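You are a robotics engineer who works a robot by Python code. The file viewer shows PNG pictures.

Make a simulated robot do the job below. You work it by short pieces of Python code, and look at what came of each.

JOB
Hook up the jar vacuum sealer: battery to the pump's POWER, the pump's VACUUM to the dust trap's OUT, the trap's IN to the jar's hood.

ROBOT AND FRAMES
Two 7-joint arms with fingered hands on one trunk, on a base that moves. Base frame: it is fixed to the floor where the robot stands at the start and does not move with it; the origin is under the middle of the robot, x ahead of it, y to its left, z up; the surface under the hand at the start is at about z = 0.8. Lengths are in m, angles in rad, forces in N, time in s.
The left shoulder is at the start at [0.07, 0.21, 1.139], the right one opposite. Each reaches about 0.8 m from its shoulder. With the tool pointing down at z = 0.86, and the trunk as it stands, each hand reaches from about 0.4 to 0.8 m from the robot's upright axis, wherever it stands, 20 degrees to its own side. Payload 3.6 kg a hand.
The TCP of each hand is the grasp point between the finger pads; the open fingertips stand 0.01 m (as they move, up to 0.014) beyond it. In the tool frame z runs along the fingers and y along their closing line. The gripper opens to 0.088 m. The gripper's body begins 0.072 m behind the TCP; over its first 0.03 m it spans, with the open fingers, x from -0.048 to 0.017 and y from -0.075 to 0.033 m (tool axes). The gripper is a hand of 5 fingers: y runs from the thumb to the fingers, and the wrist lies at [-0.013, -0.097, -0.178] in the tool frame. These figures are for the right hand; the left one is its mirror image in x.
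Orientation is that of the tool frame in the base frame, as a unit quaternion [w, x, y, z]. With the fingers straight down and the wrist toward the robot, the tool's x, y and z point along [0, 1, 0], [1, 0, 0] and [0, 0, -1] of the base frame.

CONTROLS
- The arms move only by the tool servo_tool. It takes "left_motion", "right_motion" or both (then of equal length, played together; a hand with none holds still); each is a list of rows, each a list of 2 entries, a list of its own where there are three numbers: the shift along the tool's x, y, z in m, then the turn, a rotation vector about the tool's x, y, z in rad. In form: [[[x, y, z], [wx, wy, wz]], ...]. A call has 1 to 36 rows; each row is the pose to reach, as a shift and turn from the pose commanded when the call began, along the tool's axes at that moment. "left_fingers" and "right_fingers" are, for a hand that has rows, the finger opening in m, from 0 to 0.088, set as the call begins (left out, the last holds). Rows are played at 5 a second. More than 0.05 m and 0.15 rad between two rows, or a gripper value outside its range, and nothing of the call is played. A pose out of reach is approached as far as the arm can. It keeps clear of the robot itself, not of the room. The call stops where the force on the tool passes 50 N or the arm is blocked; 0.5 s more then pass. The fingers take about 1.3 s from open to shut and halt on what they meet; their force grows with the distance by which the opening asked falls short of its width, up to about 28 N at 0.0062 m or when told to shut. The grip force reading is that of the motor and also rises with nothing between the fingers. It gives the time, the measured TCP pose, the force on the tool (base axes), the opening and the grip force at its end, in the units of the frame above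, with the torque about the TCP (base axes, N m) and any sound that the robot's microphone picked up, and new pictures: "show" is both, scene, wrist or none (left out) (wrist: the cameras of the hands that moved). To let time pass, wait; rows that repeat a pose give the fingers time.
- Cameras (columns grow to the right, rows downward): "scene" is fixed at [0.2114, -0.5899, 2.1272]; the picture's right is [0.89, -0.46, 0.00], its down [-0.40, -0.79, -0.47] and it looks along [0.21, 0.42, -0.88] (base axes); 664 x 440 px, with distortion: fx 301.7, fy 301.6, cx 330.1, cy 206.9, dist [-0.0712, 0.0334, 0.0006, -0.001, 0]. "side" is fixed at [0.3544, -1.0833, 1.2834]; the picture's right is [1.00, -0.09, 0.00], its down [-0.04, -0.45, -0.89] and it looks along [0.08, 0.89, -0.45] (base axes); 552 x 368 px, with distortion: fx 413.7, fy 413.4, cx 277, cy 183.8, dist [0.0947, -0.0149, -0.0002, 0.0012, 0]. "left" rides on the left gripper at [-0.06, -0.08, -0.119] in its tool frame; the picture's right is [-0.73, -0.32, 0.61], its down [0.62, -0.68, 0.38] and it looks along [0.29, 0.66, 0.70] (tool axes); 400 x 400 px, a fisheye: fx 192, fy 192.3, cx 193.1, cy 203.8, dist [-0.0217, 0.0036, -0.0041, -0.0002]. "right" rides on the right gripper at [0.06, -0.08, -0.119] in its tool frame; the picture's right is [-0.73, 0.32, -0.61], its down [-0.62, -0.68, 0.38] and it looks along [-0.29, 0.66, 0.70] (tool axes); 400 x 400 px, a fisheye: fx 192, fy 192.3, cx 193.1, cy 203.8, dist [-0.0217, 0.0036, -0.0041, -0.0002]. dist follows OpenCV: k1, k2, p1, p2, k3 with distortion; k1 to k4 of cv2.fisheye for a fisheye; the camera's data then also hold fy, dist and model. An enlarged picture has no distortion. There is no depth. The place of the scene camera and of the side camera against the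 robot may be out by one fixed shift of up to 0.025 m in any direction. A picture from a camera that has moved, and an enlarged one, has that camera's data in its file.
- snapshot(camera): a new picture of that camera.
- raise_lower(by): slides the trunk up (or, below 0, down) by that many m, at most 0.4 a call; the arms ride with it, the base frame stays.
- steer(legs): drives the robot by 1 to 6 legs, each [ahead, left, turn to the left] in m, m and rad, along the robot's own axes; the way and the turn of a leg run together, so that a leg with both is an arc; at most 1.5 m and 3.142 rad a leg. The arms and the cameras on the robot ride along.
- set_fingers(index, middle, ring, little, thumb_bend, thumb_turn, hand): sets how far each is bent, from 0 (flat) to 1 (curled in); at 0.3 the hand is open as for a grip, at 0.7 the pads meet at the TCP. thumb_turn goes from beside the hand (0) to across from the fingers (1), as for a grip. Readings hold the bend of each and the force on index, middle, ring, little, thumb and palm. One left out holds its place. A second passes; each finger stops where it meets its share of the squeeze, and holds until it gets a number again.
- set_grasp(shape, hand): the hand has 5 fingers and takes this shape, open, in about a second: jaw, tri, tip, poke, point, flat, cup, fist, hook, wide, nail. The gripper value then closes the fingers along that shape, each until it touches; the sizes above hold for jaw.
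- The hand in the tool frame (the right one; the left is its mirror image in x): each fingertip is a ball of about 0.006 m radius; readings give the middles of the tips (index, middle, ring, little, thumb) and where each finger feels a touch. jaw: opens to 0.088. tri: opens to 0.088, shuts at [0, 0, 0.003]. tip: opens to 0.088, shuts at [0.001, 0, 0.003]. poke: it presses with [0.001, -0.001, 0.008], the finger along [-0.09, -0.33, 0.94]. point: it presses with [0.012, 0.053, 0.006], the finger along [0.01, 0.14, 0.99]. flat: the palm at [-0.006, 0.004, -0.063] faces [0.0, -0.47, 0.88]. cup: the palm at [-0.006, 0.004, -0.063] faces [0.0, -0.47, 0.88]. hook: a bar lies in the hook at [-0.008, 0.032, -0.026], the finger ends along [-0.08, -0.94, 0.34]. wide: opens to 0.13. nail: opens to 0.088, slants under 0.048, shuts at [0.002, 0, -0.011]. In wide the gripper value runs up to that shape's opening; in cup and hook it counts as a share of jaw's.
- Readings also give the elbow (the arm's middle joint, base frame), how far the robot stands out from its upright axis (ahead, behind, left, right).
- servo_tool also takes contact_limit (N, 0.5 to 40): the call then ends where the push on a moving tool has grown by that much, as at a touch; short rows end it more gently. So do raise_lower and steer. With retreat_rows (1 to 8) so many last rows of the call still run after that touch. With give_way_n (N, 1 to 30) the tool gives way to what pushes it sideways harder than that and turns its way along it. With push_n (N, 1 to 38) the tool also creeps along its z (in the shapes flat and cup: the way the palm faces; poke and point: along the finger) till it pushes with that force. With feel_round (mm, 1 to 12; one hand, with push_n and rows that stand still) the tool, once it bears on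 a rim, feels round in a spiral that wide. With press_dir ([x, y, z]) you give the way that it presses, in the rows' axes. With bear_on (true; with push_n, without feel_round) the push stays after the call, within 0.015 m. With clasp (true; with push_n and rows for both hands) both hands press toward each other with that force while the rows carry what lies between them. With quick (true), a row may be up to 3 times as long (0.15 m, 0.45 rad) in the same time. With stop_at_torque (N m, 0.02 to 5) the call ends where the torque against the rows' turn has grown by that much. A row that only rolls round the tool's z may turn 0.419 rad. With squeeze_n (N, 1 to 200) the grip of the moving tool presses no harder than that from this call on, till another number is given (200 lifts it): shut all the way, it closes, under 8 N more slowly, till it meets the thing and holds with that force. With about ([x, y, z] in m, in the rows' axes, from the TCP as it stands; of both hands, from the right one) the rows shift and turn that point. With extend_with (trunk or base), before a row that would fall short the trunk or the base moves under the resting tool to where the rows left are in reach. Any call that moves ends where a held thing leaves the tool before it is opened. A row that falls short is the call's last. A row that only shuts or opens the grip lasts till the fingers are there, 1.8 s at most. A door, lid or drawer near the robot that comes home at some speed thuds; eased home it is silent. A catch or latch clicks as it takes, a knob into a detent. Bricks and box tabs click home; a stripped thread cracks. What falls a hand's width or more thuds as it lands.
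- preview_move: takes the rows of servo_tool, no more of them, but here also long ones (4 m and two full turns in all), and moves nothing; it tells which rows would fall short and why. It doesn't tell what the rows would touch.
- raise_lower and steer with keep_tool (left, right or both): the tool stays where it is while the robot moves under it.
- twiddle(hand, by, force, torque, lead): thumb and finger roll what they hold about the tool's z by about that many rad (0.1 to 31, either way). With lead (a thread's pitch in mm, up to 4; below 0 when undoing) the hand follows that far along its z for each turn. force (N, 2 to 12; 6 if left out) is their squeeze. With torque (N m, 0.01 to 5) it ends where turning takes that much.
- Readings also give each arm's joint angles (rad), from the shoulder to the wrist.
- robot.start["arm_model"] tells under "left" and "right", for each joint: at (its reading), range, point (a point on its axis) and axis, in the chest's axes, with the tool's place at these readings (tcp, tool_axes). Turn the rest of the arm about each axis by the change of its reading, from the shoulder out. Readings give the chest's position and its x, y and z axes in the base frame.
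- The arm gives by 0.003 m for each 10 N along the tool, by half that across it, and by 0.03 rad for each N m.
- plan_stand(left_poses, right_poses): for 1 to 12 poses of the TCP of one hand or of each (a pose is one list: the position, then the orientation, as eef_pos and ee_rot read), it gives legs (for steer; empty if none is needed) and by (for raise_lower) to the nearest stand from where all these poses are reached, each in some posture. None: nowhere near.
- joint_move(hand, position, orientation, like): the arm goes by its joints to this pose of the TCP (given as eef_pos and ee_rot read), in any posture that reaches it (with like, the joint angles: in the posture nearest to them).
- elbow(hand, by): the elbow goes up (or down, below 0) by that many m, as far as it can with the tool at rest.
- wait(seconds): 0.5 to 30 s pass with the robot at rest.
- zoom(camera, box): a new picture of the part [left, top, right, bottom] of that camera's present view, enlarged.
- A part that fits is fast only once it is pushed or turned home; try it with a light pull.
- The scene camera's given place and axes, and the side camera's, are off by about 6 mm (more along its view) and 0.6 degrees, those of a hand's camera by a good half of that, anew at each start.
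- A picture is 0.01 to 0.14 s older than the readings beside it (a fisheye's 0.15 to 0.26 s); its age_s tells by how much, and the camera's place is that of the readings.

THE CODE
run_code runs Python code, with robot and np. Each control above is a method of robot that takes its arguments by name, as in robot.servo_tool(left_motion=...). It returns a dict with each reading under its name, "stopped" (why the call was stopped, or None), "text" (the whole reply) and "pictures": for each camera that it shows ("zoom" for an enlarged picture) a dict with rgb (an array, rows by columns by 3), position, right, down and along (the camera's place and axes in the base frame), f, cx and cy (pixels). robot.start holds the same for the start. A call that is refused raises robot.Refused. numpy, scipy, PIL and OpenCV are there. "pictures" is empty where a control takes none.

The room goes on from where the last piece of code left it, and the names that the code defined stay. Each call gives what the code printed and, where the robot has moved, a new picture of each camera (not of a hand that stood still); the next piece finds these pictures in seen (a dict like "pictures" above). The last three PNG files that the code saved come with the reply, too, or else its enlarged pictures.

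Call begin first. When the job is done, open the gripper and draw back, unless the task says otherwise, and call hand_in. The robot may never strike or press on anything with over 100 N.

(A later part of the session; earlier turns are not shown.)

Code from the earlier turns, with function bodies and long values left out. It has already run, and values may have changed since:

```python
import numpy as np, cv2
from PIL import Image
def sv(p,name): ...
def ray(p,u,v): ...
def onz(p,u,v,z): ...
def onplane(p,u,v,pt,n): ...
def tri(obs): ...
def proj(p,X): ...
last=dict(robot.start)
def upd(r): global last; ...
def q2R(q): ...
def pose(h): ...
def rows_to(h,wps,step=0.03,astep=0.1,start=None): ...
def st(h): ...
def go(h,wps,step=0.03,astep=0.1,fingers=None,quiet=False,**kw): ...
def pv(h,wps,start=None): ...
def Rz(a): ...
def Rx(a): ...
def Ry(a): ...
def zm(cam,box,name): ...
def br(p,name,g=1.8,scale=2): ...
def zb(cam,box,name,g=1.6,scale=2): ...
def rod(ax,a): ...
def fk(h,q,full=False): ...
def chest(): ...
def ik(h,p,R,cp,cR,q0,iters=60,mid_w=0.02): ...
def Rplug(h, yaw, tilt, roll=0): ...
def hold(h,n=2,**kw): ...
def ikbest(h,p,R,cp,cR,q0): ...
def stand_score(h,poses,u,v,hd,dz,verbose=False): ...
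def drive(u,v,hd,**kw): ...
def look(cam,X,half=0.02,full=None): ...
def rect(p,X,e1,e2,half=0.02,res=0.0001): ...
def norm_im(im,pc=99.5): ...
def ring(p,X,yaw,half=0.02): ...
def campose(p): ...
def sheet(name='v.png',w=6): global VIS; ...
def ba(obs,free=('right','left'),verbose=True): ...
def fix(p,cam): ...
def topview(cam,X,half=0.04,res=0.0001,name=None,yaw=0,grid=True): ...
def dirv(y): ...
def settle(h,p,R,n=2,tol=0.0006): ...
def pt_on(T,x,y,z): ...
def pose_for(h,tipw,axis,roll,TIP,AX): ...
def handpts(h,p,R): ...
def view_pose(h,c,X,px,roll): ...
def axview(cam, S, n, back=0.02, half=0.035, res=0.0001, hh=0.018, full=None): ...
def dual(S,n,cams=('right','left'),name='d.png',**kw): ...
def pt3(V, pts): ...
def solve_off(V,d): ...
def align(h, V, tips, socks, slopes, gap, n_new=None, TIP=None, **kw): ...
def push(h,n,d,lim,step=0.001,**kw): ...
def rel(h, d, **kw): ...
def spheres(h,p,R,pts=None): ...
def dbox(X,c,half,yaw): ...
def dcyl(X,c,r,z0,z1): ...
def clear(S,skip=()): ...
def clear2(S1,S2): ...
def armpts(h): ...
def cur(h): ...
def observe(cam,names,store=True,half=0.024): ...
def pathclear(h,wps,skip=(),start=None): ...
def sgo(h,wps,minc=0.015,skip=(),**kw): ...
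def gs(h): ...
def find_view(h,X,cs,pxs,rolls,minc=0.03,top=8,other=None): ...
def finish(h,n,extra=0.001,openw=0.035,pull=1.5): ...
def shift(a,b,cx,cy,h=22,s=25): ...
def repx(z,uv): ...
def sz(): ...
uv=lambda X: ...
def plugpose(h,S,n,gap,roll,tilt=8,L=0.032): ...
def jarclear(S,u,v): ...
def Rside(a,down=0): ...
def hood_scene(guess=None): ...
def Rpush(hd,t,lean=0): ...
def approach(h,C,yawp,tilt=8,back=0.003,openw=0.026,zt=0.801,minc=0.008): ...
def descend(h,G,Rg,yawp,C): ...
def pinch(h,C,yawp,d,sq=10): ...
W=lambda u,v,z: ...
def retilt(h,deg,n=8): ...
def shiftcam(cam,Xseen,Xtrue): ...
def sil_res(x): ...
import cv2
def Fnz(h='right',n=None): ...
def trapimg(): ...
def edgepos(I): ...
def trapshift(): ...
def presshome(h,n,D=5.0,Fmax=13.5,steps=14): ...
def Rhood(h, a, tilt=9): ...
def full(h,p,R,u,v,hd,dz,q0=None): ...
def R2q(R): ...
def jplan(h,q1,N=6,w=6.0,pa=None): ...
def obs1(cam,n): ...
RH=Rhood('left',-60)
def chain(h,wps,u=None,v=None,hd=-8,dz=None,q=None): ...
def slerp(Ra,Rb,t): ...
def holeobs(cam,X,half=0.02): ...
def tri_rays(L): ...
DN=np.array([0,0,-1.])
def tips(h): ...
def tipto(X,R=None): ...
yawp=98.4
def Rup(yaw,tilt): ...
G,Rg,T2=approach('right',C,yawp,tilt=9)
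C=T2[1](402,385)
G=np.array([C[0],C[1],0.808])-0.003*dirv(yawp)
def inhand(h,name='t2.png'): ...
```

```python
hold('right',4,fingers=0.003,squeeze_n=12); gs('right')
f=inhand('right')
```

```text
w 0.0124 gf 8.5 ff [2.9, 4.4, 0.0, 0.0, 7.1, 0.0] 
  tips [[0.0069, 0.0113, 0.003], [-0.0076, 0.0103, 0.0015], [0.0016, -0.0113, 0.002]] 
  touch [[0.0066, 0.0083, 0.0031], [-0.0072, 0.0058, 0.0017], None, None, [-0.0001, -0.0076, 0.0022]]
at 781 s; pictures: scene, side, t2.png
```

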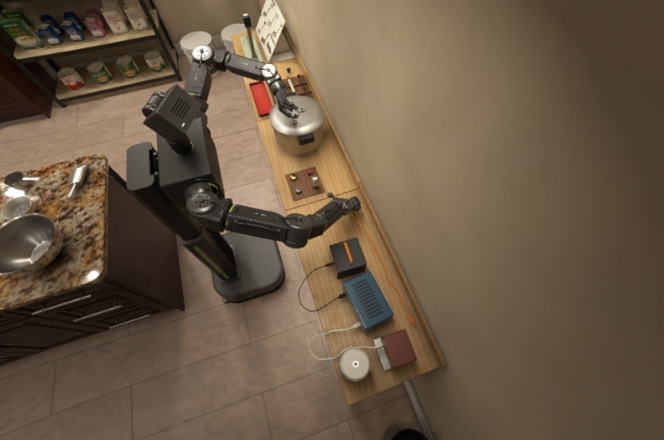

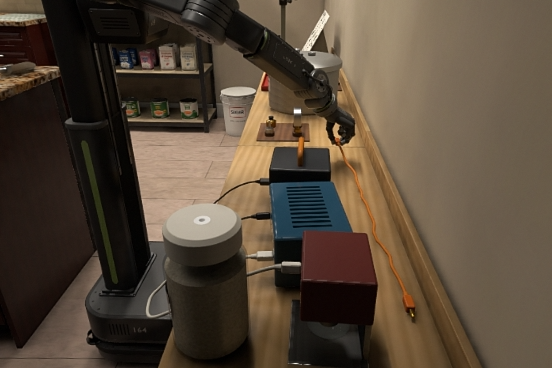

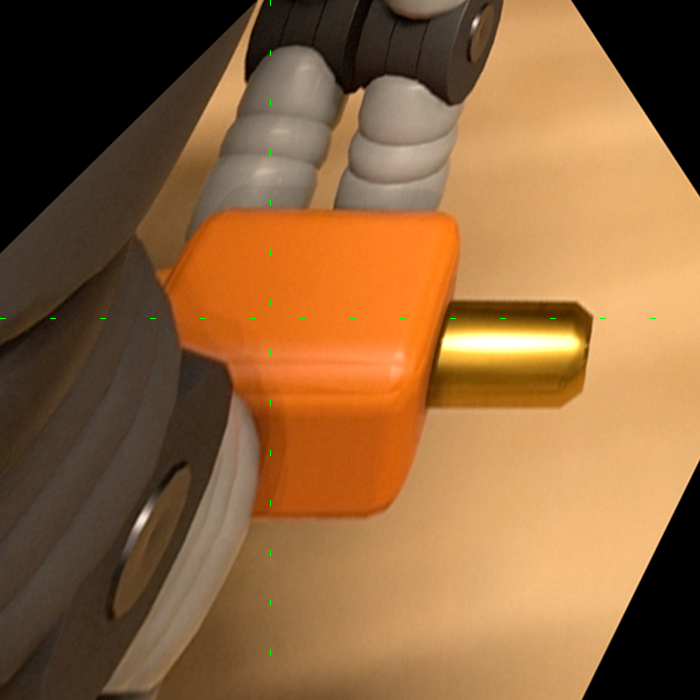

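```python
lift=[(W(0.618,0.07,0.93),Rup(95,35)),(W(0.615,0.09,1.05),Rup(90,60)),(W(0.61,0.11,1.20),Rup(85,80))]
chain('right',lift); pv('right',lift)
sgo('right',lift,step=0.014,astep=0.1,skip=('table',)); gs('right')
f=inhand('right')
```

```text
[0.62 0.07] 0.93 mg 0.91 [ 1.17  0.71 -1.53  1.2   1.96 -0.51  0.08] elb [ 0.29 -0.17] 1.16 (0.067, 'wall')
   [0.62 0.09] 1.05 mg 0.78 [ 1.02  0.78 -1.11  1.34  2.08 -0.63  0.23] elb [ 0.27 -0.19] 1.15 (0.071, 'wall')
   [0.61 0.11] 1.2 mg 0.84 [ 1.02  0.8  -0.87  1.55  2.02 -0.57  0.65] elb [ 0.27 -0.2 ] 1.16 (0.078, 'wall')
every row is in reach
right fingertips at the last pose, as now bent (base frame): [[0.631, 0.024, 1.207], [0.628, 0.02, 1.192], [0.61, -0.037, 1.189], [0.608, -0.042, 1.18], [0.608, 0.024, 1.201]]
right pos [0.619, 0.0199, 1.1997] q [-0.438, 0.561, 0.517, 0.475] F [0.7, -0.8, 0.5] M [0.0, -0.02, 0.0] w 0.0116 gf 8.5 
   j [1.265, 0.902, -1.26, 1.555, 2.463, -0.417, 0.375] elb [0.2319, -0.2537, 1.206] ff [2.6, 4.3, 0.0, 0.0, 7.0, 0.0] t 786.6
  clr (0.061, 'rail') 0.263 now (0.077, 'wall') []
  w 0.0116 gf 8.5 ff [2.6, 4.3, 0.0, 0.0, 7.0, 0.0] 
  tips [[0.0066, 0.0113, 0.0031], [-0.0076, 0.0103, 0.0015], [-0.0002, -0.0123, 0.0013]] 
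  touch [[0.0076, 0.0072, 0.0026], [-0.007, 0.006, 0.002], None, None, [-0.0001, -0.0067, 0.0021]]
at 787 s; pictures: scene, right, side, t2.png
```

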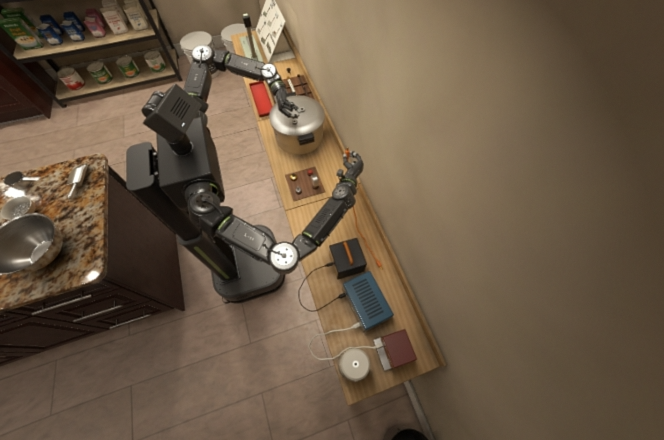

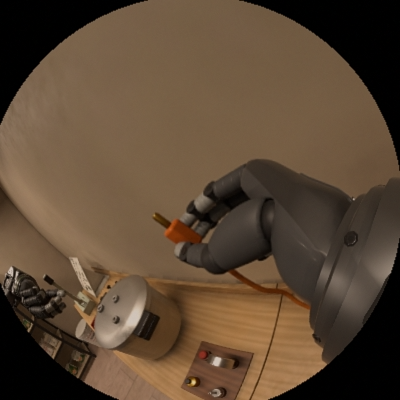

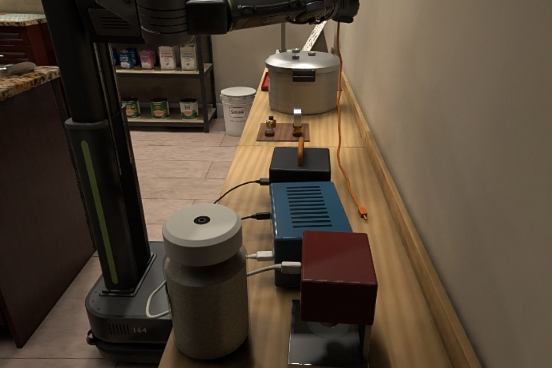

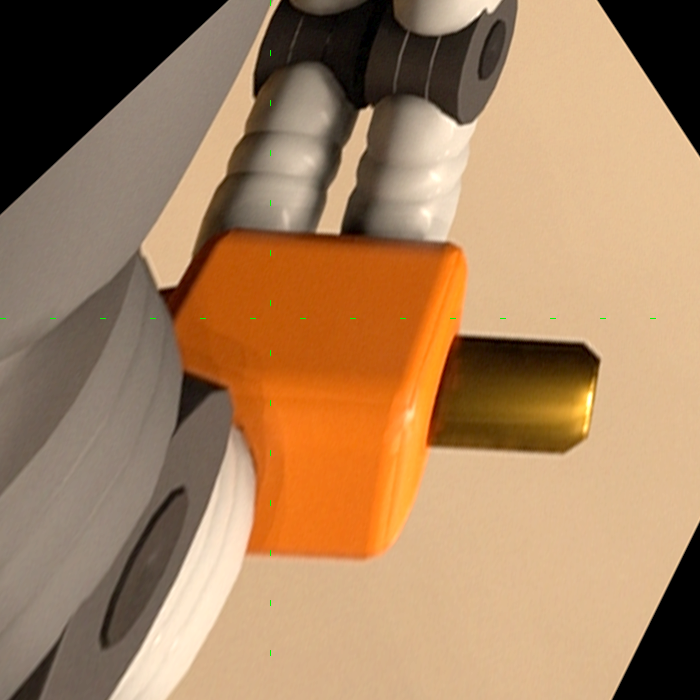

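```python
r=upd(robot.raise_lower(by=0.11)); print(r['stopped'],last['chest position'],last['trunk travel left (down, up)'])
lift2=[(W(0.60,0.12,1.365),Rup(80,100)),(W(0.565,0.07,1.395),Rup(72,108))]
chain('right',lift2); pv('right',lift2)
sgo('right',lift2,step=0.008,astep=0.06); gs('right'); upd(robot.wait(seconds=1))
br(look('side',W(0.58,0.0,0.88),0.13),'z1.png',1.3,1.6)
```

```text
None [0.0277, 0.2161, 1.3698] [-0.906, 0.034]
   [0.6  0.12] 1.36 mg 0.82 [ 0.88  0.77 -0.73  1.69  2.04 -0.31  0.8 ] elb [ 0.26 -0.19] 1.24 (0.09, 'wall')
   [0.56 0.07] 1.4 mg 0.58 [ 0.81  1.   -0.75  1.93  2.01 -0.02  1.02] elb [ 0.21 -0.24] 1.26 (0.128, 'wall')
every row is in reach
right fingertips at the last pose, as now bent (base frame): [[0.579, -0.011, 1.403], [0.579, -0.007, 1.388], [0.55, -0.051, 1.358], [0.549, -0.051, 1.347], [0.558, -0.003, 1.396]]
right pos [0.5673, -0.0081, 1.3946] q [-0.475, 0.477, 0.346, 0.654] F [0.0, 0.5, 0.2] M [-0.02, 0.03, -0.03] w 0.0122 gf 8.5 
   j [0.852, 1.019, -0.798, 1.943, 2.482, 0.012, 0.559] elb [0.1713, -0.2727, 1.2669] ff [3.1, 4.2, 0.0, 0.0, 7.3, 0.0] t 793.0
  clr (0.079, 'wall') 0.253 now (0.13, 'wall') []
  w 0.0122 gf 8.5 ff [3.1, 4.2, 0.0, 0.0, 7.3, 0.0] 
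  tips [[0.0066, 0.0113, 0.0031], [-0.0071, 0.0104, 0.003], [-0.0002, -0.0123, 0.0013]] 
  touch [[0.0071, 0.007, 0.0028], [-0.0074, 0.006, 0.0043], None, None, [-0.0005, -0.0066, 0.002]]
at 794 s; pictures: scene, right, left, side, z1.png
```

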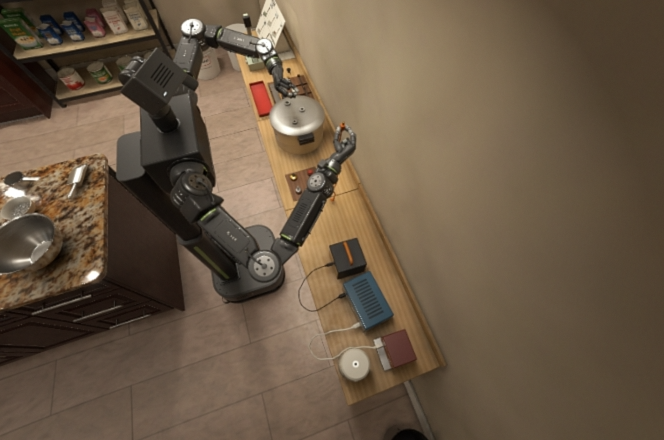

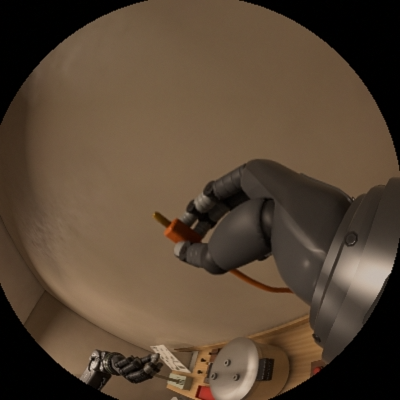

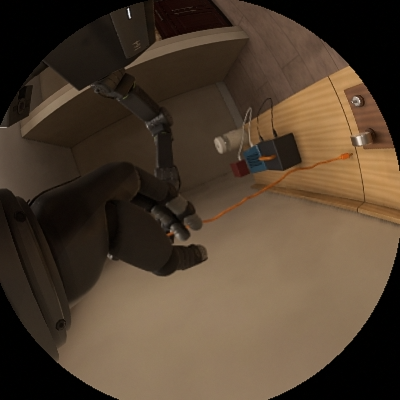

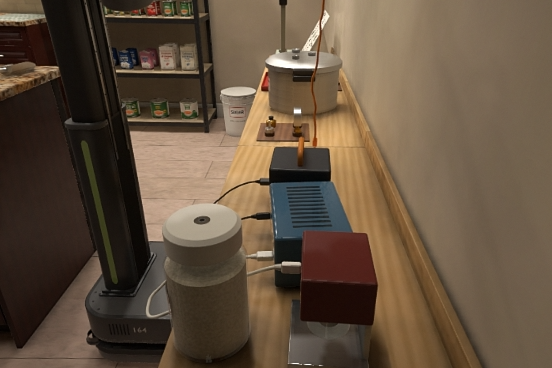

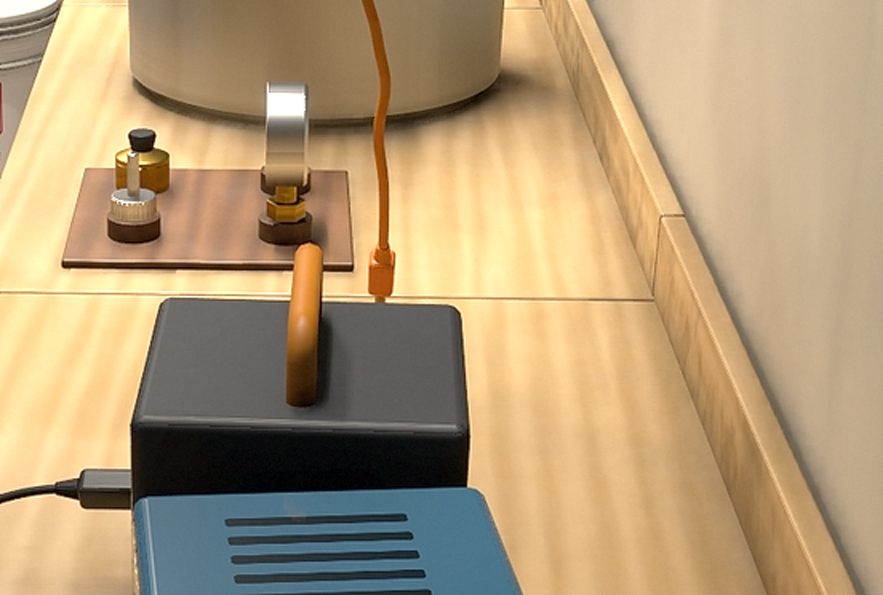

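```python
top=[(W(0.55,0.04,1.63),Rup(72,110))]
chain('right',top); pv('right',top)
sgo('right',top,step=0.012,astep=0.06); gs('right')
Bg=W(0.55,0.04,1.06)
wl=[(Bg-0.09*RH[:,2]+[0,0,0.10],RH),(Bg-0.055*RH[:,2],RH)]
chain('left',wl); pv('left',wl)
upd(robot.set_grasp(shape='tri',hand='left'))
sgo('left',wl,step=0.02,fingers=0.04,squeeze_n=200); upd(robot.wait(seconds=1.0))
V=dual(Bg+[0,0,-0.03],DN,cams=('left','side'),half=0.06,back=0.03,hh=0.04,res=0.00015)
```

```text
[0.55 0.04] 1.63 mg 0.74 [ 2.08  1.12 -1.61  1.77  2.12 -0.08  1.56] elb [ 0.2  -0.26] 1.45 (0.143, 'wall')
every row is in reach
right fingertips at the last pose, as now bent (base frame): [[0.562, -0.04, 1.638], [0.562, -0.034, 1.625], [0.533, -0.077, 1.592], [0.532, -0.077, 1.581], [0.541, -0.031, 1.631]]
right pos [0.5502, -0.0362, 1.6311] q [-0.479, 0.466, 0.337, 0.663] F [0.1, -0.6, -0.7] M [0.02, -0.01, -0.03] w 0.0121 gf 8.8 
   j [2.192, 1.105, -1.745, 1.777, 2.409, -0.044, 1.307] elb [0.1577, -0.2792, 1.4597] ff [2.9, 4.3, 0.0, 0.2, 7.1, 0.1] t 799.3
  clr (0.131, 'wall') 0.297 now (0.143, 'wall') []
  w 0.0121 gf 8.8 ff [2.9, 4.3, 0.0, 0.2, 7.1, 0.1] 
  tips [[0.0068, 0.0127, 0.0022], [-0.0076, 0.01, 0.0033], [-0.0007, -0.0105, 0.0022]] 
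  touch [[0.0082, 0.0083, 0.0032], [-0.0081, 0.0058, 0.0038], None, None, [-0.0001, -0.0068, 0.0023]]
   [0.5  0.11] 1.17 mg 0.84 [ 1.3   0.54 -1.7   1.68 -0.    0.37 -0.24] elb [0.34 0.56] 1.29 (0.167, 'cooker')
   [0.52 0.08] 1.07 mg 0.74 [ 1.02  0.34 -1.57  1.28 -0.19  0.55 -0.3 ] elb [0.32 0.5 ] 1.21 (0.077, 'gauge')
every row is in reach
left fingertips at the last pose, as now bent (base frame): [[0.514, 0.002, 1.06], [0.515, 0.0, 1.074], [0.507, 0.05, 1.096], [0.506, 0.053, 1.107], [0.535, 0.014, 1.068]]
left pos [0.5236, 0.0093, 1.0689] q [0.325, 0.659, -0.38, 0.561] F [-0.6, -0.2, -0.6] M [0.0, -0.02, 0.01] w 0.0386 gf 0.0 
   j [1.042, 0.344, -1.613, 1.285, -0.11, 0.55, -0.356] elb [0.3905, 0.4491, 1.2176] ff [0.0, 0.1, 0.0, 0.1, 0.1, 0.0] t 806.0
  clr (0.077, 'gauge') 0.349 now (0.078, 'gauge') []
e2 [0.9954 0.096  0.    ] socket px 600 266
e2 [-0.9838  0.1793  0.    ] socket px 600 266
at 807 s; pictures: scene, right, left, side, d.png
```

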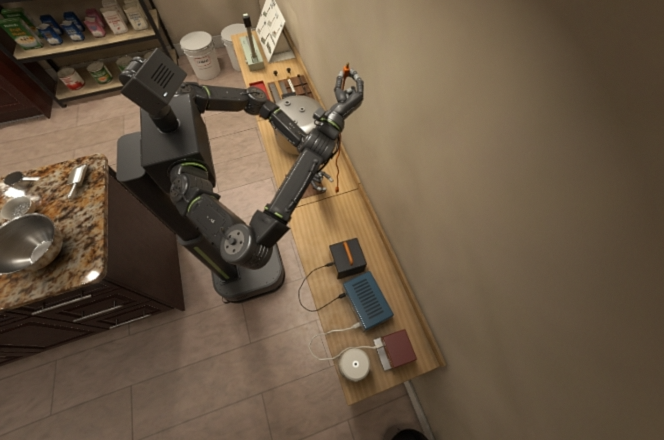

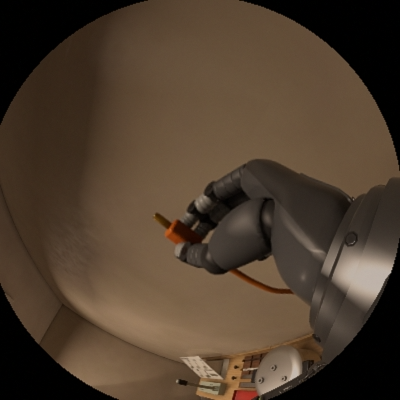

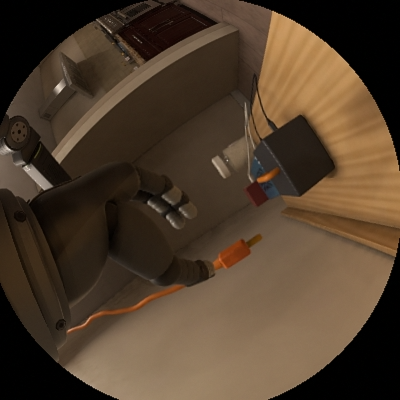

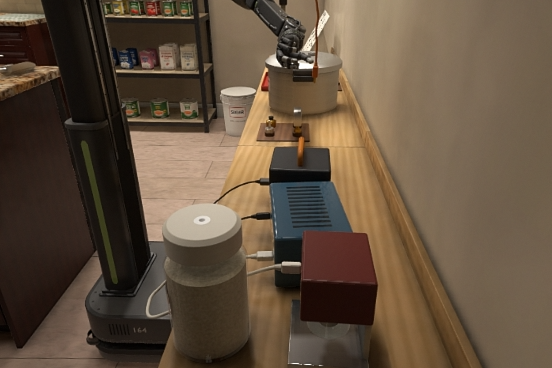

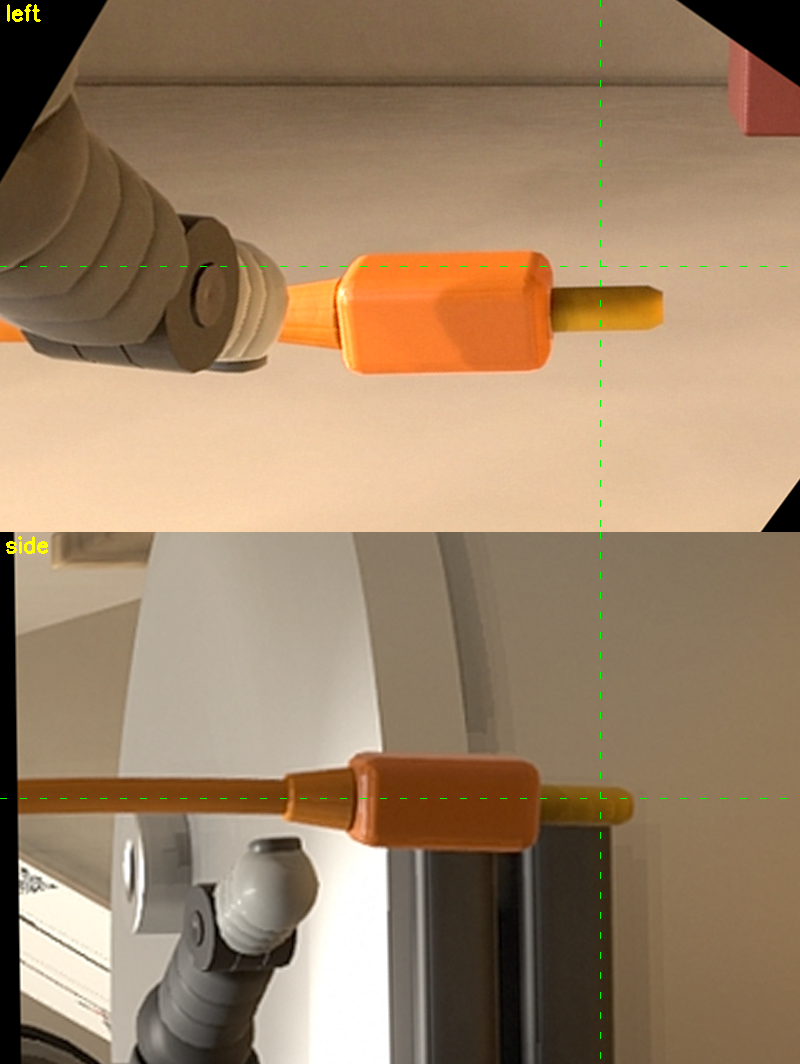

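```python
pR,RR_=pose('right'); Rt=Rz(-32)@RR_
chain('right',[(pR,Rt)])
sgo('right',(pR,Rt),step=0.01,astep=0.04); gs('right')
def plugmask(im):
    hsv=cv2.cvtColor(im,cv2.COLOR_RGB2HSV); return (hsv[...,1]>150)&(hsv[...,0]<30)&(hsv[...,2]>60)
def dangle(S,cams=('left','side'),name='d.png'):
    V=[axview(c,S,DN,half=0.06,back=0.03,hh=0.04,res=0.00015) for c in cams]; out=[]
    for v in V:
        im=v['im']; m=plugmask(im); n,lab,stt,cen=cv2.connectedComponentsWithStats(cv2.morphologyEx(m.astype(np.uint8),cv2.MORPH_CLOSE,np.ones((5,5),np.uint8)))
        k=1+np.argmax(stt[1:,4]); m=lab==k; wd=m.sum(0); xs=np.where(wd>5)[0]; xt=xs.max(); body=np.where(wd>0.8*wd.max())[0]
        yt=np.where(m[:,xt-25])[0].mean(); yb=np.where(m[:,body.min()+25])[0].mean()
        out.append((int(xt),round(float(yt),1),int(body.min()),int(body.max()),round(float(yb),1),int(wd.max())))
    Image.fromarray(np.vstack([v['im'] for v in V])).save(name)
    return V,out
for i in range(5):
    upd(robot.wait(seconds=0.5)); V,o=dangle(Bg+[0,0,-0.03]); print(last['time_s'],o)
```

```text
[0.55 0.04] 1.63 mg -0.26 [ 3.04  0.53 -2.82  2.05  3.12  0.72  1.25] elb [ 0.12 -0.14] 1.63 (0.161, 'wall')
right pos [0.5522, -0.0363, 1.6306] q [-0.279, 0.54, 0.197, 0.77] F [-0.5, 0.4, -0.6] M [0.01, -0.01, 0.02] w 0.0113 gf 8.5 
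   j [1.269, 0.649, -0.44, 2.059, 0.375, -1.148, 2.442] elb [0.2819, -0.214, 1.3204] ff [2.7, 4.7, 0.1, 0.1, 7.4, 0.0] t 813.0
  clr (0.144, 'wall') 0.409 now (0.16, 'wall') []
  w 0.0113 gf 8.5 ff [2.7, 4.7, 0.1, 0.1, 7.4, 0.0] 
  tips [[0.0068, 0.0109, 0.0035], [-0.0076, 0.01, 0.0033], [-0.0004, -0.0121, 0.0022]] 
  touch [[0.007, 0.0067, 0.0027], [-0.0072, 0.0061, 0.0033], None, None, [0.0003, -0.008, 0.0019]]
813.8 [(658, 356.5, 356, 546, 354.5, 122), (633, 221.0, 367, 528, 221.0, 115)]
814.3 [(657, 356.0, 356, 546, 353.5, 122), (633, 221.0, 367, 528, 221.0, 115)]
814.8 [(657, 356.0, 356, 546, 353.5, 122), (633, 221.0, 367, 528, 221.0, 115)]
815.3 [(657, 356.0, 356, 546, 354.0, 122), (633, 221.0, 367, 528, 221.0, 115)]
815.8 [(658, 356.0, 356, 546, 354.0, 122), (633, 221.5, 367, 527, 221.0, 115)]
at 816 s; pictures: scene, right, side, d.png
```

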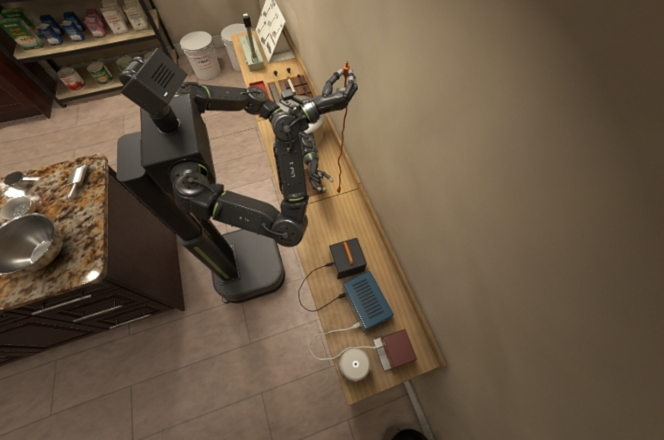

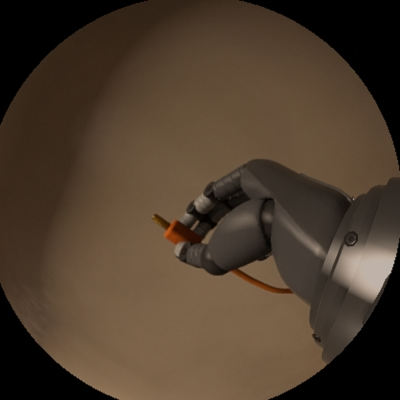

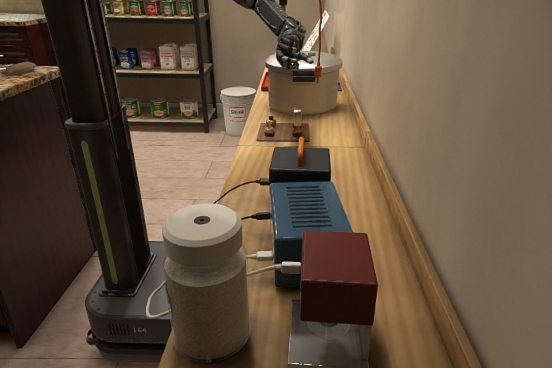

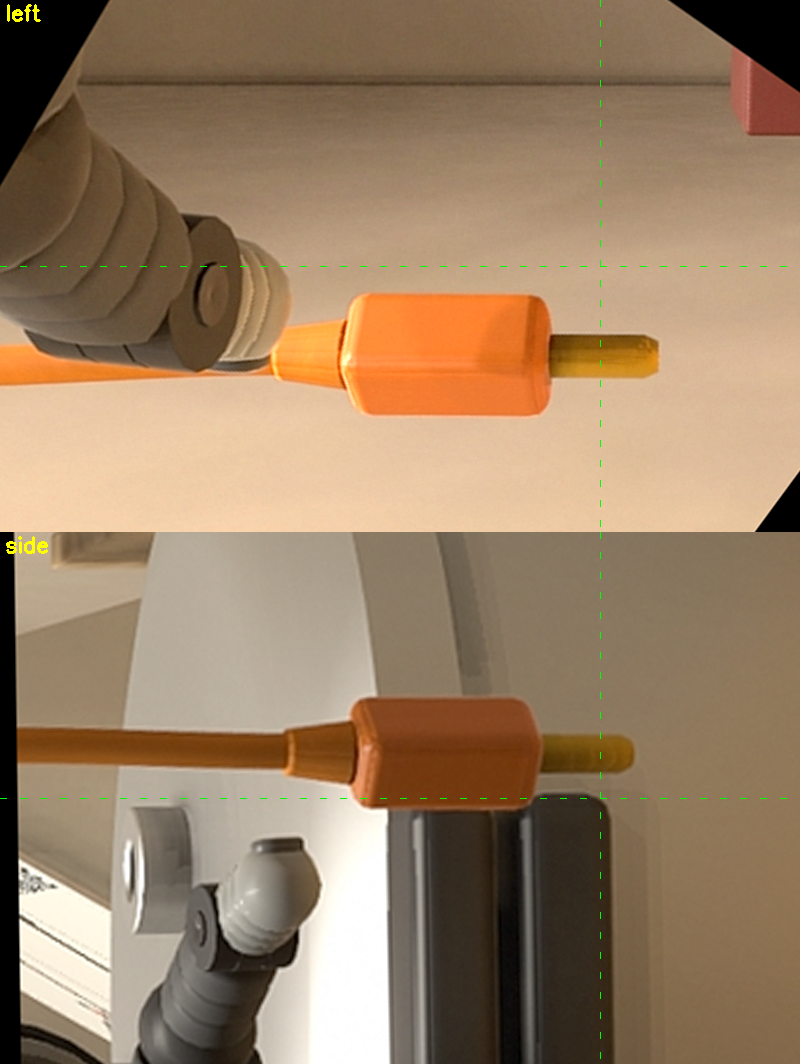

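```python
def vpt(v,x,y): return v['S']+(x-v['xs'])*v['res']*v['n']+(y-v['k'])*v['res']*v['e2']
v=V[0]; Xt=vpt(v,657,356); RAYS=[(v['o'],Xt)]
Bt=v['o']+(Xt-v['o'])/1.085; print('tip by size',uv(Bt),Bt[2]); Xs=vpt(V[1],633,221); print('side',uv(Xs),Xs[2])
RB=Rhood('left',-44,11)
Bc=Bt+[0,0,0.029]
pB=Bc+[0,0,0.003]-0.0025*RB[:,2]
sgo('left',(pB-0.032*RB[:,2]+0.004*RB[:,1],RB),step=0.008,astep=0.05); upd(robot.wait(seconds=0.6))
V,o=dangle(Bt); print(o)
```

```text
tip by size [0.5586 0.0576] 1.0218665844938446
side [0.5567 0.0397] 1.02505
left pos [0.532, 0.0019, 1.0622] q [0.239, 0.717, -0.289, 0.588] F [-0.1, -0.2, 0.8] M [0.01, -0.02, 0.0] w 0.0386 gf 0.1 
   j [0.929, 0.349, -1.511, 1.443, -0.056, 0.148, -0.438] elb [0.3727, 0.452, 1.191] ff [0.0, 0.0, 0.0, 0.1, 0.0, 0.0] t 817.4
  clr (0.074, 'gauge') 0.305 now (0.076, 'gauge') []
[(611, 253.5, 274, 505, 247.5, 110), (605, 285.5, 332, 498, 286.0, 116)]
at 819 s; pictures: scene, left, side, d.png
```

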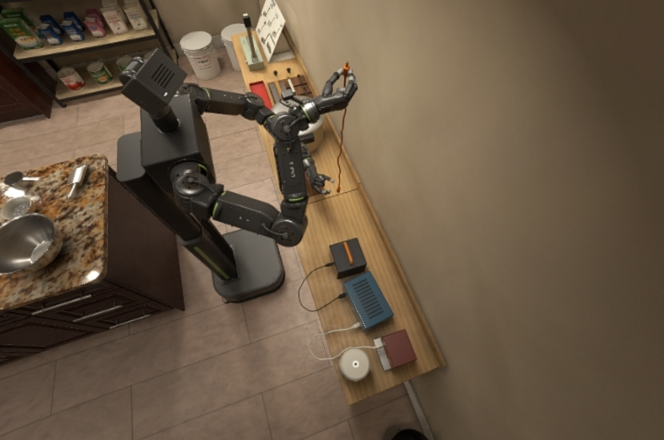

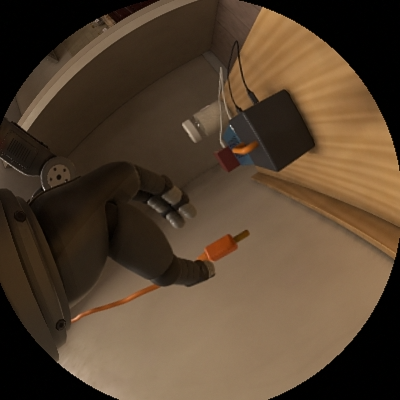

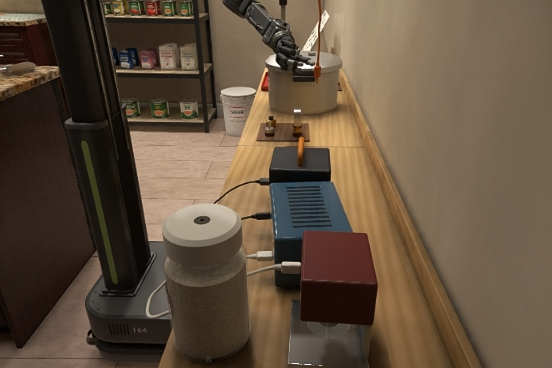

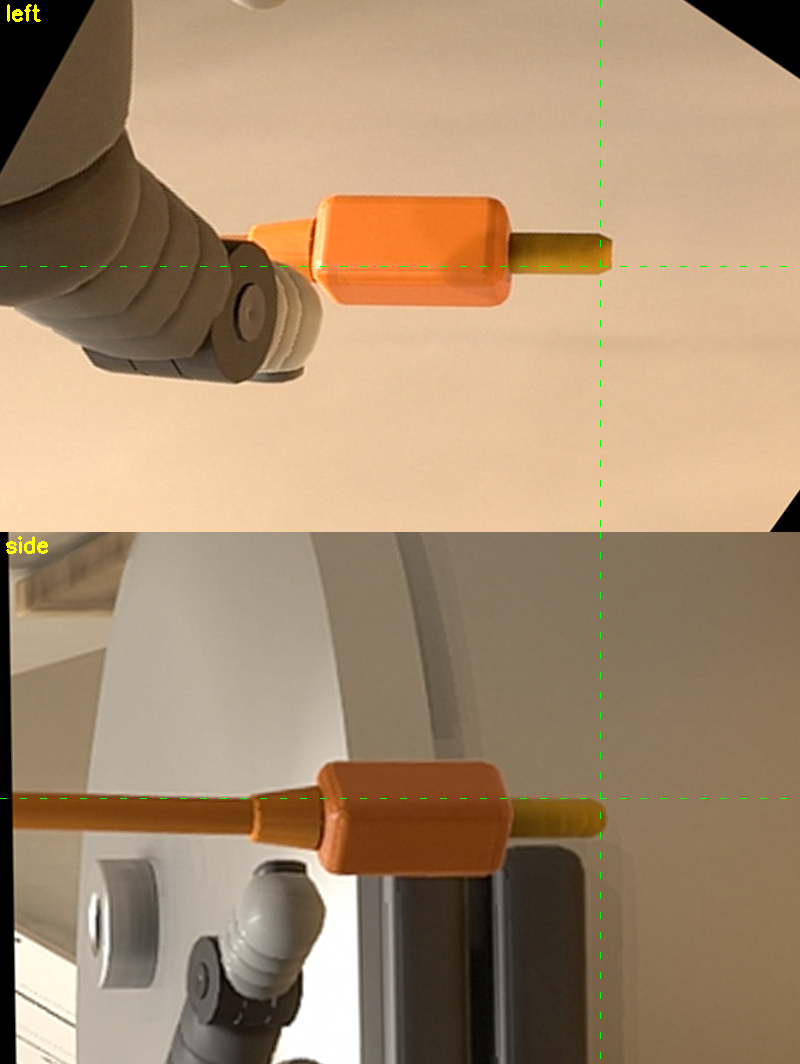

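```python
v=V[0]; Xt=vpt(v,611,253.5); RAYS.append((v['o'],Xt))
X1,e=tri_rays(RAYS); X2=v['o']+(Xt-v['o'])/1.03; print('tri',uv(X1),X1[2],e,'size',uv(X2),X2[2])
Bt=(X1+X2)/2; Bc=Bt+[0,0,0.029]; pB=Bc+[0,0,0.003]-0.0025*RB[:,2]
sgo('left',(pB-0.016*RB[:,2],RB),step=0.005,astep=0.05); settle('left',pB-0.016*RB[:,2],RB); upd(robot.wait(seconds=0.6))
V,o=dangle(Bt); print(o)
p,R=pose('left'); T=topview('scene',p+0.008*R[:,2],half=0.05,res=0.00015,yaw=-44,name='t1.png')
```

```text
tri [0.5617 0.0478] 1.0207939194671174 [0.0008, 0.0008] size [0.5545 0.0613] 1.0203235641383295
left pos [0.5465, -0.011, 1.0559] q [0.239, 0.714, -0.288, 0.591] F [-0.6, -0.1, -0.2] M [-0.01, 0.0, -0.03] w 0.0386 gf 0.1 
   j [0.934, 0.284, -1.504, 1.325, -0.059, 0.204, -0.44] elb [0.3767, 0.4336, 1.1879] ff [0.1, 0.0, 0.1, 0.0, 0.0, 0.1] t 820.2
  clr (0.07, 'gauge') 0.305 now (0.069, 'gauge') []
[(596, 268.0, 314, 491, 264.5, 111), (594, 276.5, 323, 486, 276.0, 118)]
at 823 s; pictures: scene, left, side, d.png, t1.png
```

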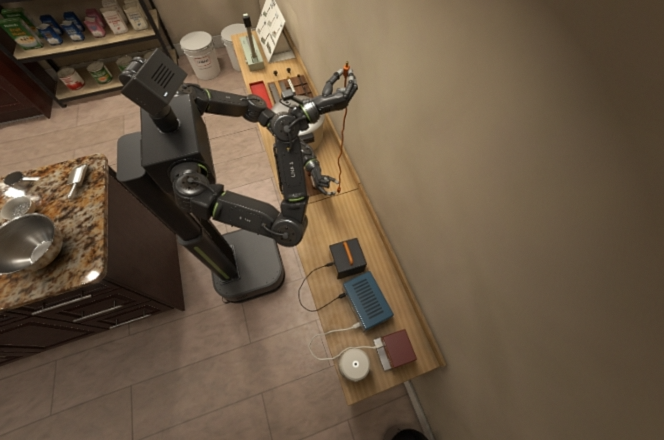

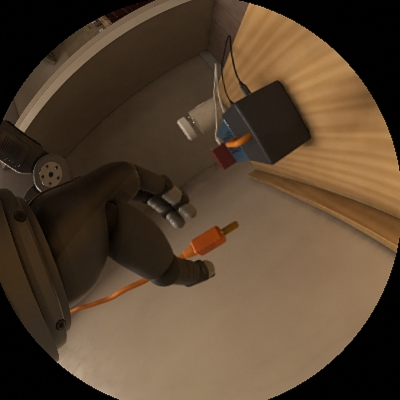

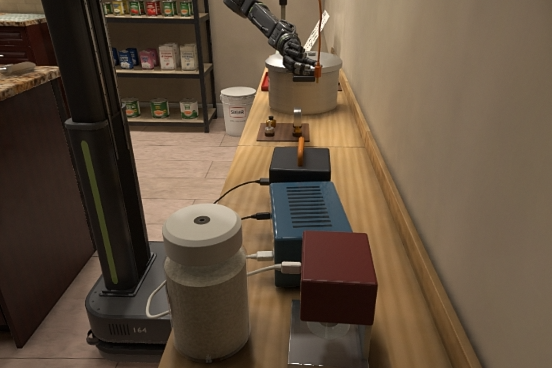

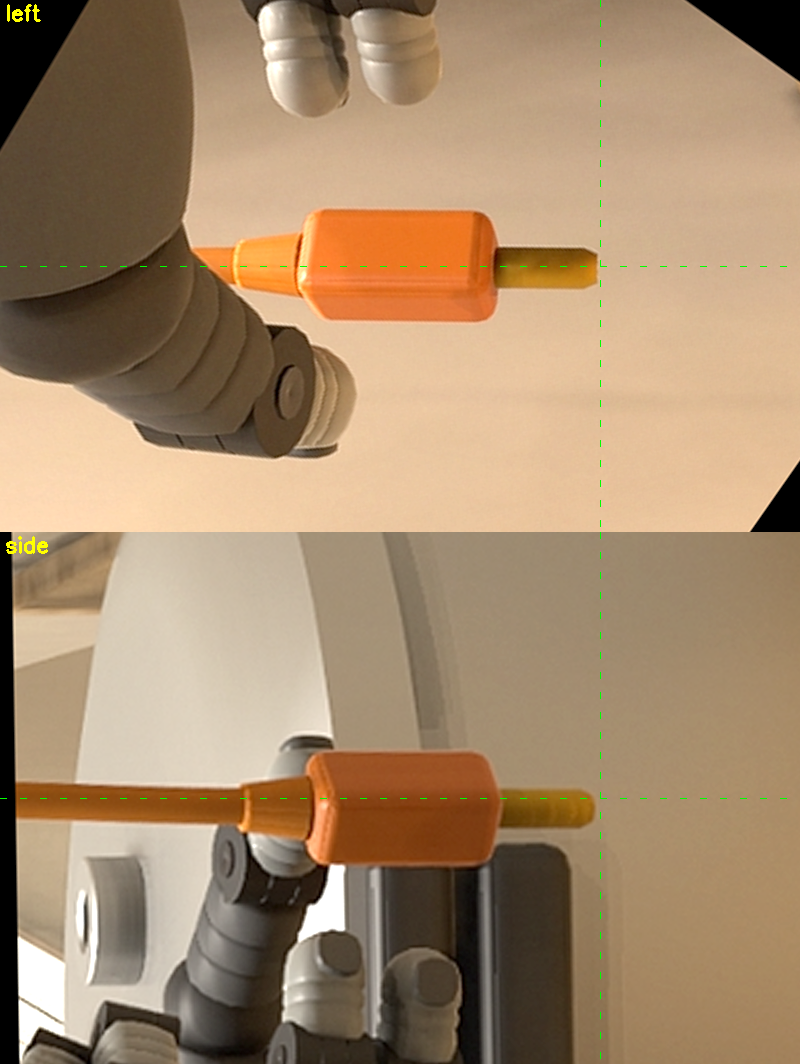

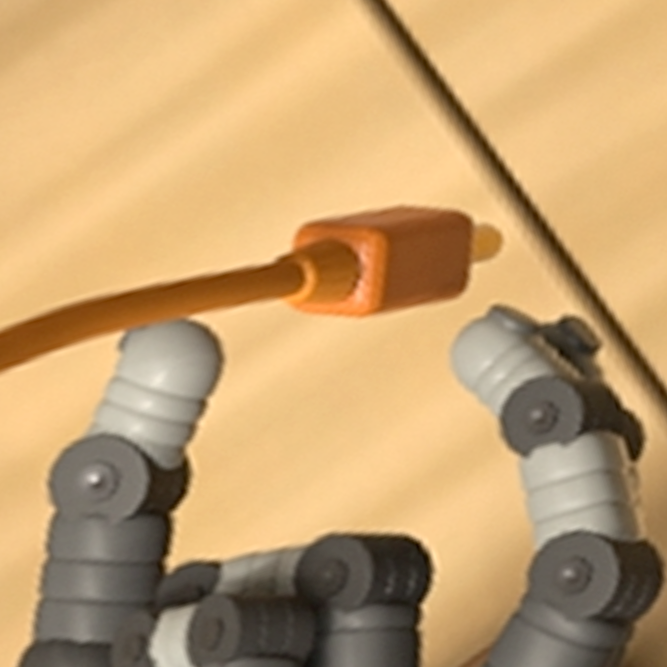

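```python
p,R=pose('left'); tl=np.array(last['left_fingertips']); TW=p+tl@R.T; print(tl[[0,1,4]])
def vpx(v,X):
    d=X-v['o']; t=((v['S']-v['o'])@v['w'])/(d@v['w']); Y=v['o']+t*d-v['S']; return np.array([v['xs']+Y@v['n']/v['res'],v['k']+Y@v['e2']/v['res']])
def tpx(T,X):
    o=T[0]['position']; f=T[1]; O=f(0,0); ex=f(1,0)-O; ey=f(0,1)-O; Y=o+(X-o)*(O[2]-o[2])/(X[2]-o[2])-O; return np.array([Y@ex/(ex@ex),Y@ey/(ey@ey)])
for i in (0,1,4): print(i,'left',vpx(V[0],TW[i]).round(),'side',vpx(V[1],TW[i]).round()+[0,532],'scene',tpx(T,TW[i]).round())
print('Bt scene',tpx(T,Bt).round(),tpx(T,Bt+[0,0,0.043]).round())
```

```text
[[-0.0081  0.0258  0.0032]
 [ 0.0072  0.0257  0.0042]
 [-0.0012 -0.0271  0.0028]]
0 left [419.  77.] side [437. 971.] scene [532. 367.]
1 left [325.  93.] side [340. 949.] scene [476. 357.]
4 left [326. 411.] side [329. 771.] scene [152. 369.]
Bt scene [478. 242.] [311. 283.]
at 823 s; pictures: none, as the robot has not moved
```

```python
L=[(V[0]['o'],vpt(V[0],612,283)),(V[1]['o'],vpt(V[1],613,259)),(T[0]['position'],T[1](476,247))]
Bt2,e=tri_rays(L); print(Bt2-Bt,e)
L=[(V[0]['o'],vpt(V[0],318,280)),(V[1]['o'],vpt(V[1],330,258)),(T[0]['position'],T[1](321,277))]
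Bb2,e=tri_rays(L); print(Bb2-Bt2,e)
Bc=Bt2+[0,0,0.029]; pB=Bc+[0,0,0.0025]-0.002*RB[:,2]+0.0006*RB[:,1]; print('move in tool',RB.T@(pB-p))
sgo('left',(pB,RB),step=0.004,astep=0.05,fingers=0.028); settle('left',pB,RB); upd(robot.wait(seconds=0.6))
V,o=dangle(Bt2); print(o)
p,R=pose('left'); T=topview('scene',p+0.002*R[:,2],half=0.04,res=0.0001,yaw=-44,name='t1.png')
```

```text
[ 0.0013  0.0023 -0.0023] [0.0008, 0.0003, 0.0009]
[-0.0001 -0.0023  0.0434] [0.0015, 0.0007, 0.0011]
move in tool [-0.0034  0.      0.015 ]
left pos [0.5589, -0.0219, 1.0504] q [0.238, 0.717, -0.29, 0.587] F [-0.7, 0.0, 0.2] M [0.03, 0.0, -0.02] w 0.0282 gf 0.0 
   j [0.955, 0.234, -1.518, 1.23, -0.052, 0.244, -0.421] elb [0.378, 0.4192, 1.1963] ff [0.1, 0.1, 0.1, 0.0, 0.0, 0.0] t 823.8
  clr (0.064, 'gauge') 0.311 now (0.065, 'gauge') []
[(574, 251.5, 300, 365, 248.8, 144), (579, 289.5, 307, 429, 272.0, 118)]
at 826 s; pictures: scene, left, side, d.png, t1.png
```

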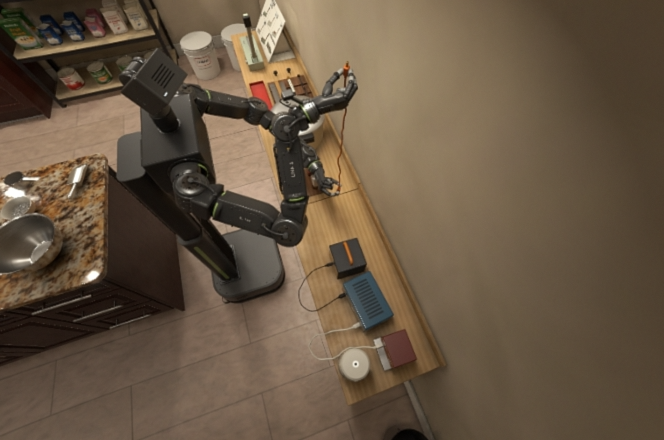

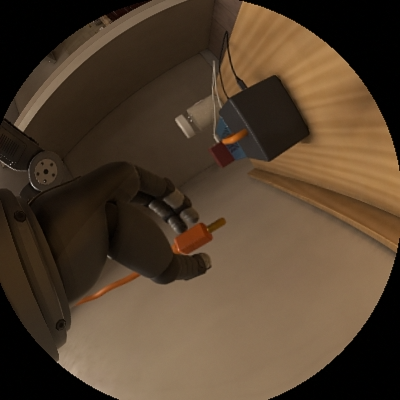

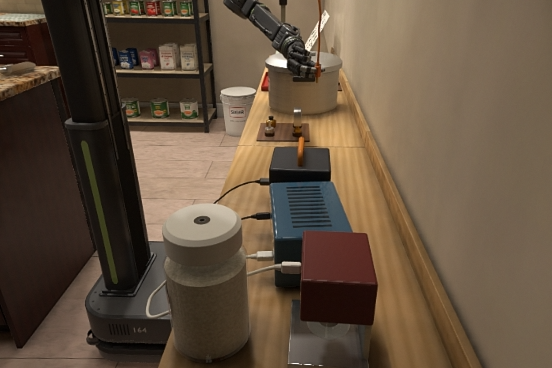

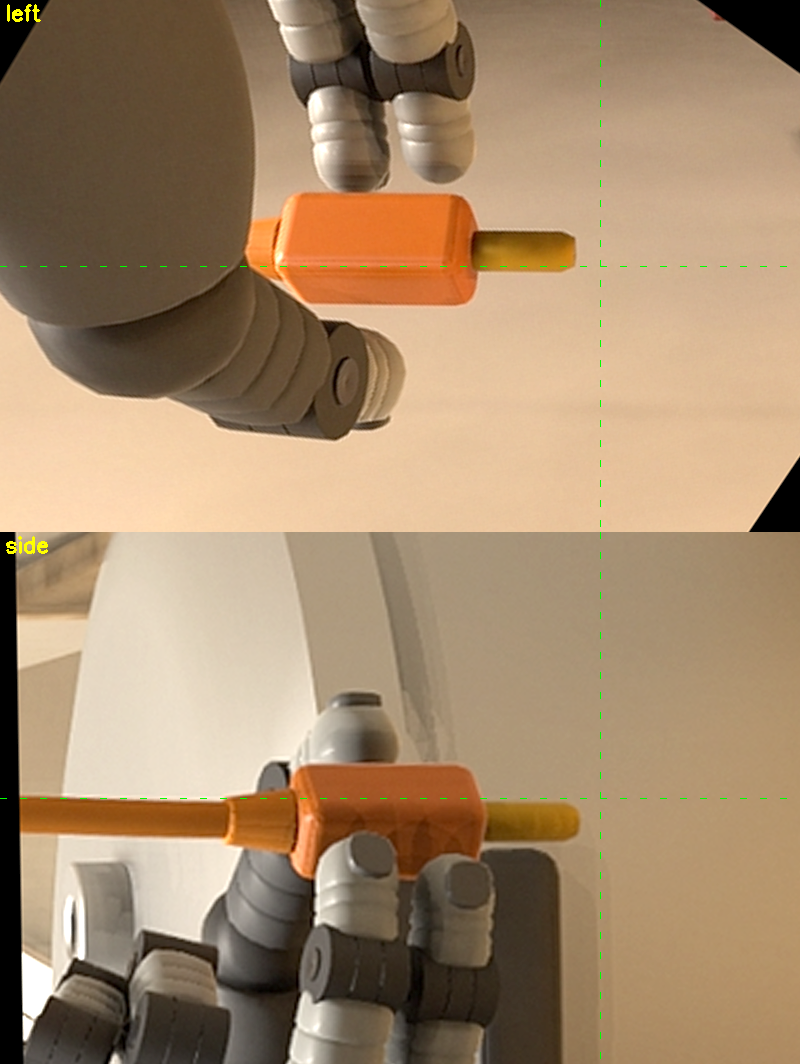

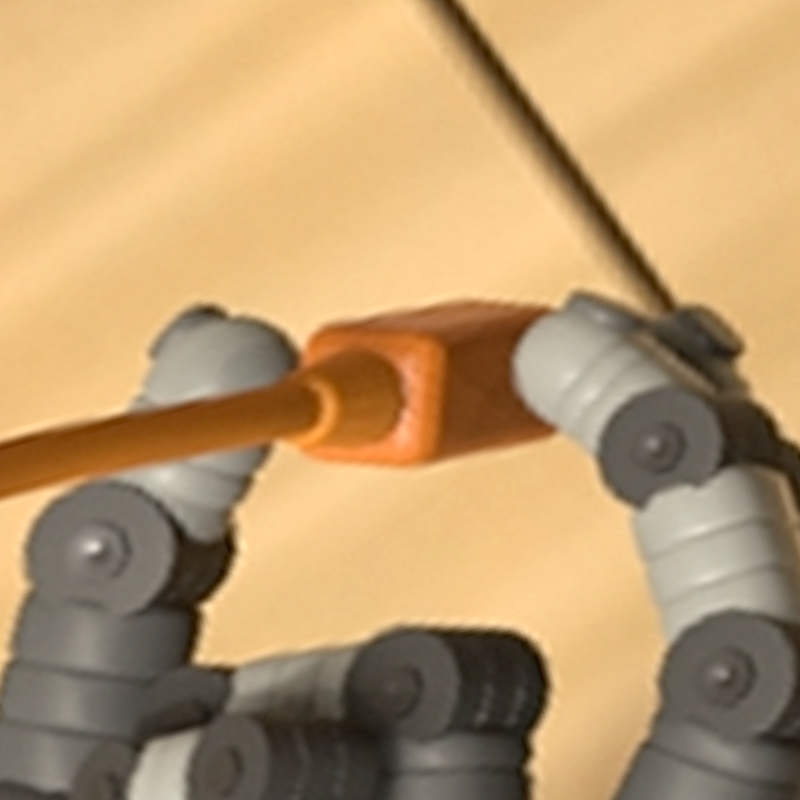

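```python
rel('left',np.array([0,0,0.002])-0.0004*RB[:,2])
hold('left',8,fingers=0.004,squeeze_n=11); gs('left'); upd(robot.wait(seconds=1)); gs('left')
V,o=dangle(Bt2); print(o)
p,R=pose('left'); T=topview('scene',p+0.002*R[:,2],half=0.04,res=0.0001,yaw=-44,name='t1.png')
f=inhand('right')
```

```text
rel moved [-0.0006  0.      0.0025] F [0.7, 0.3, 0.0] None []
  w 0.012 gf 10.8 ff [4.8, 4.4, 0.0, 0.0, 9.2, 0.1] 
  tips [[-0.0077, 0.0089, 0.0027], [0.0076, 0.0087, 0.0032], [-0.0016, -0.0122, 0.0021]] 
  touch [[-0.0079, 0.0055, 0.0029], [0.0079, 0.0055, 0.003], None, None, [0.0004, -0.0084, 0.0022]]
  w 0.012 gf 10.8 ff [4.9, 4.4, 0.1, 0.0, 9.3, 0.0] 
  tips [[-0.0077, 0.0089, 0.0027], [0.0076, 0.0087, 0.0032], [-0.0016, -0.0122, 0.0021]] 
  touch [[-0.0073, 0.0058, 0.0033], [0.0083, 0.0053, 0.0033], None, None, [-0.0001, -0.0082, 0.0017]]
[(582, 264.0, 365, 451, 258.5, 146), (577, 282.5, 463, 472, 280.5, 102)]
at 831 s; pictures: scene, left, side, d.png, t1.png, t2.png
```

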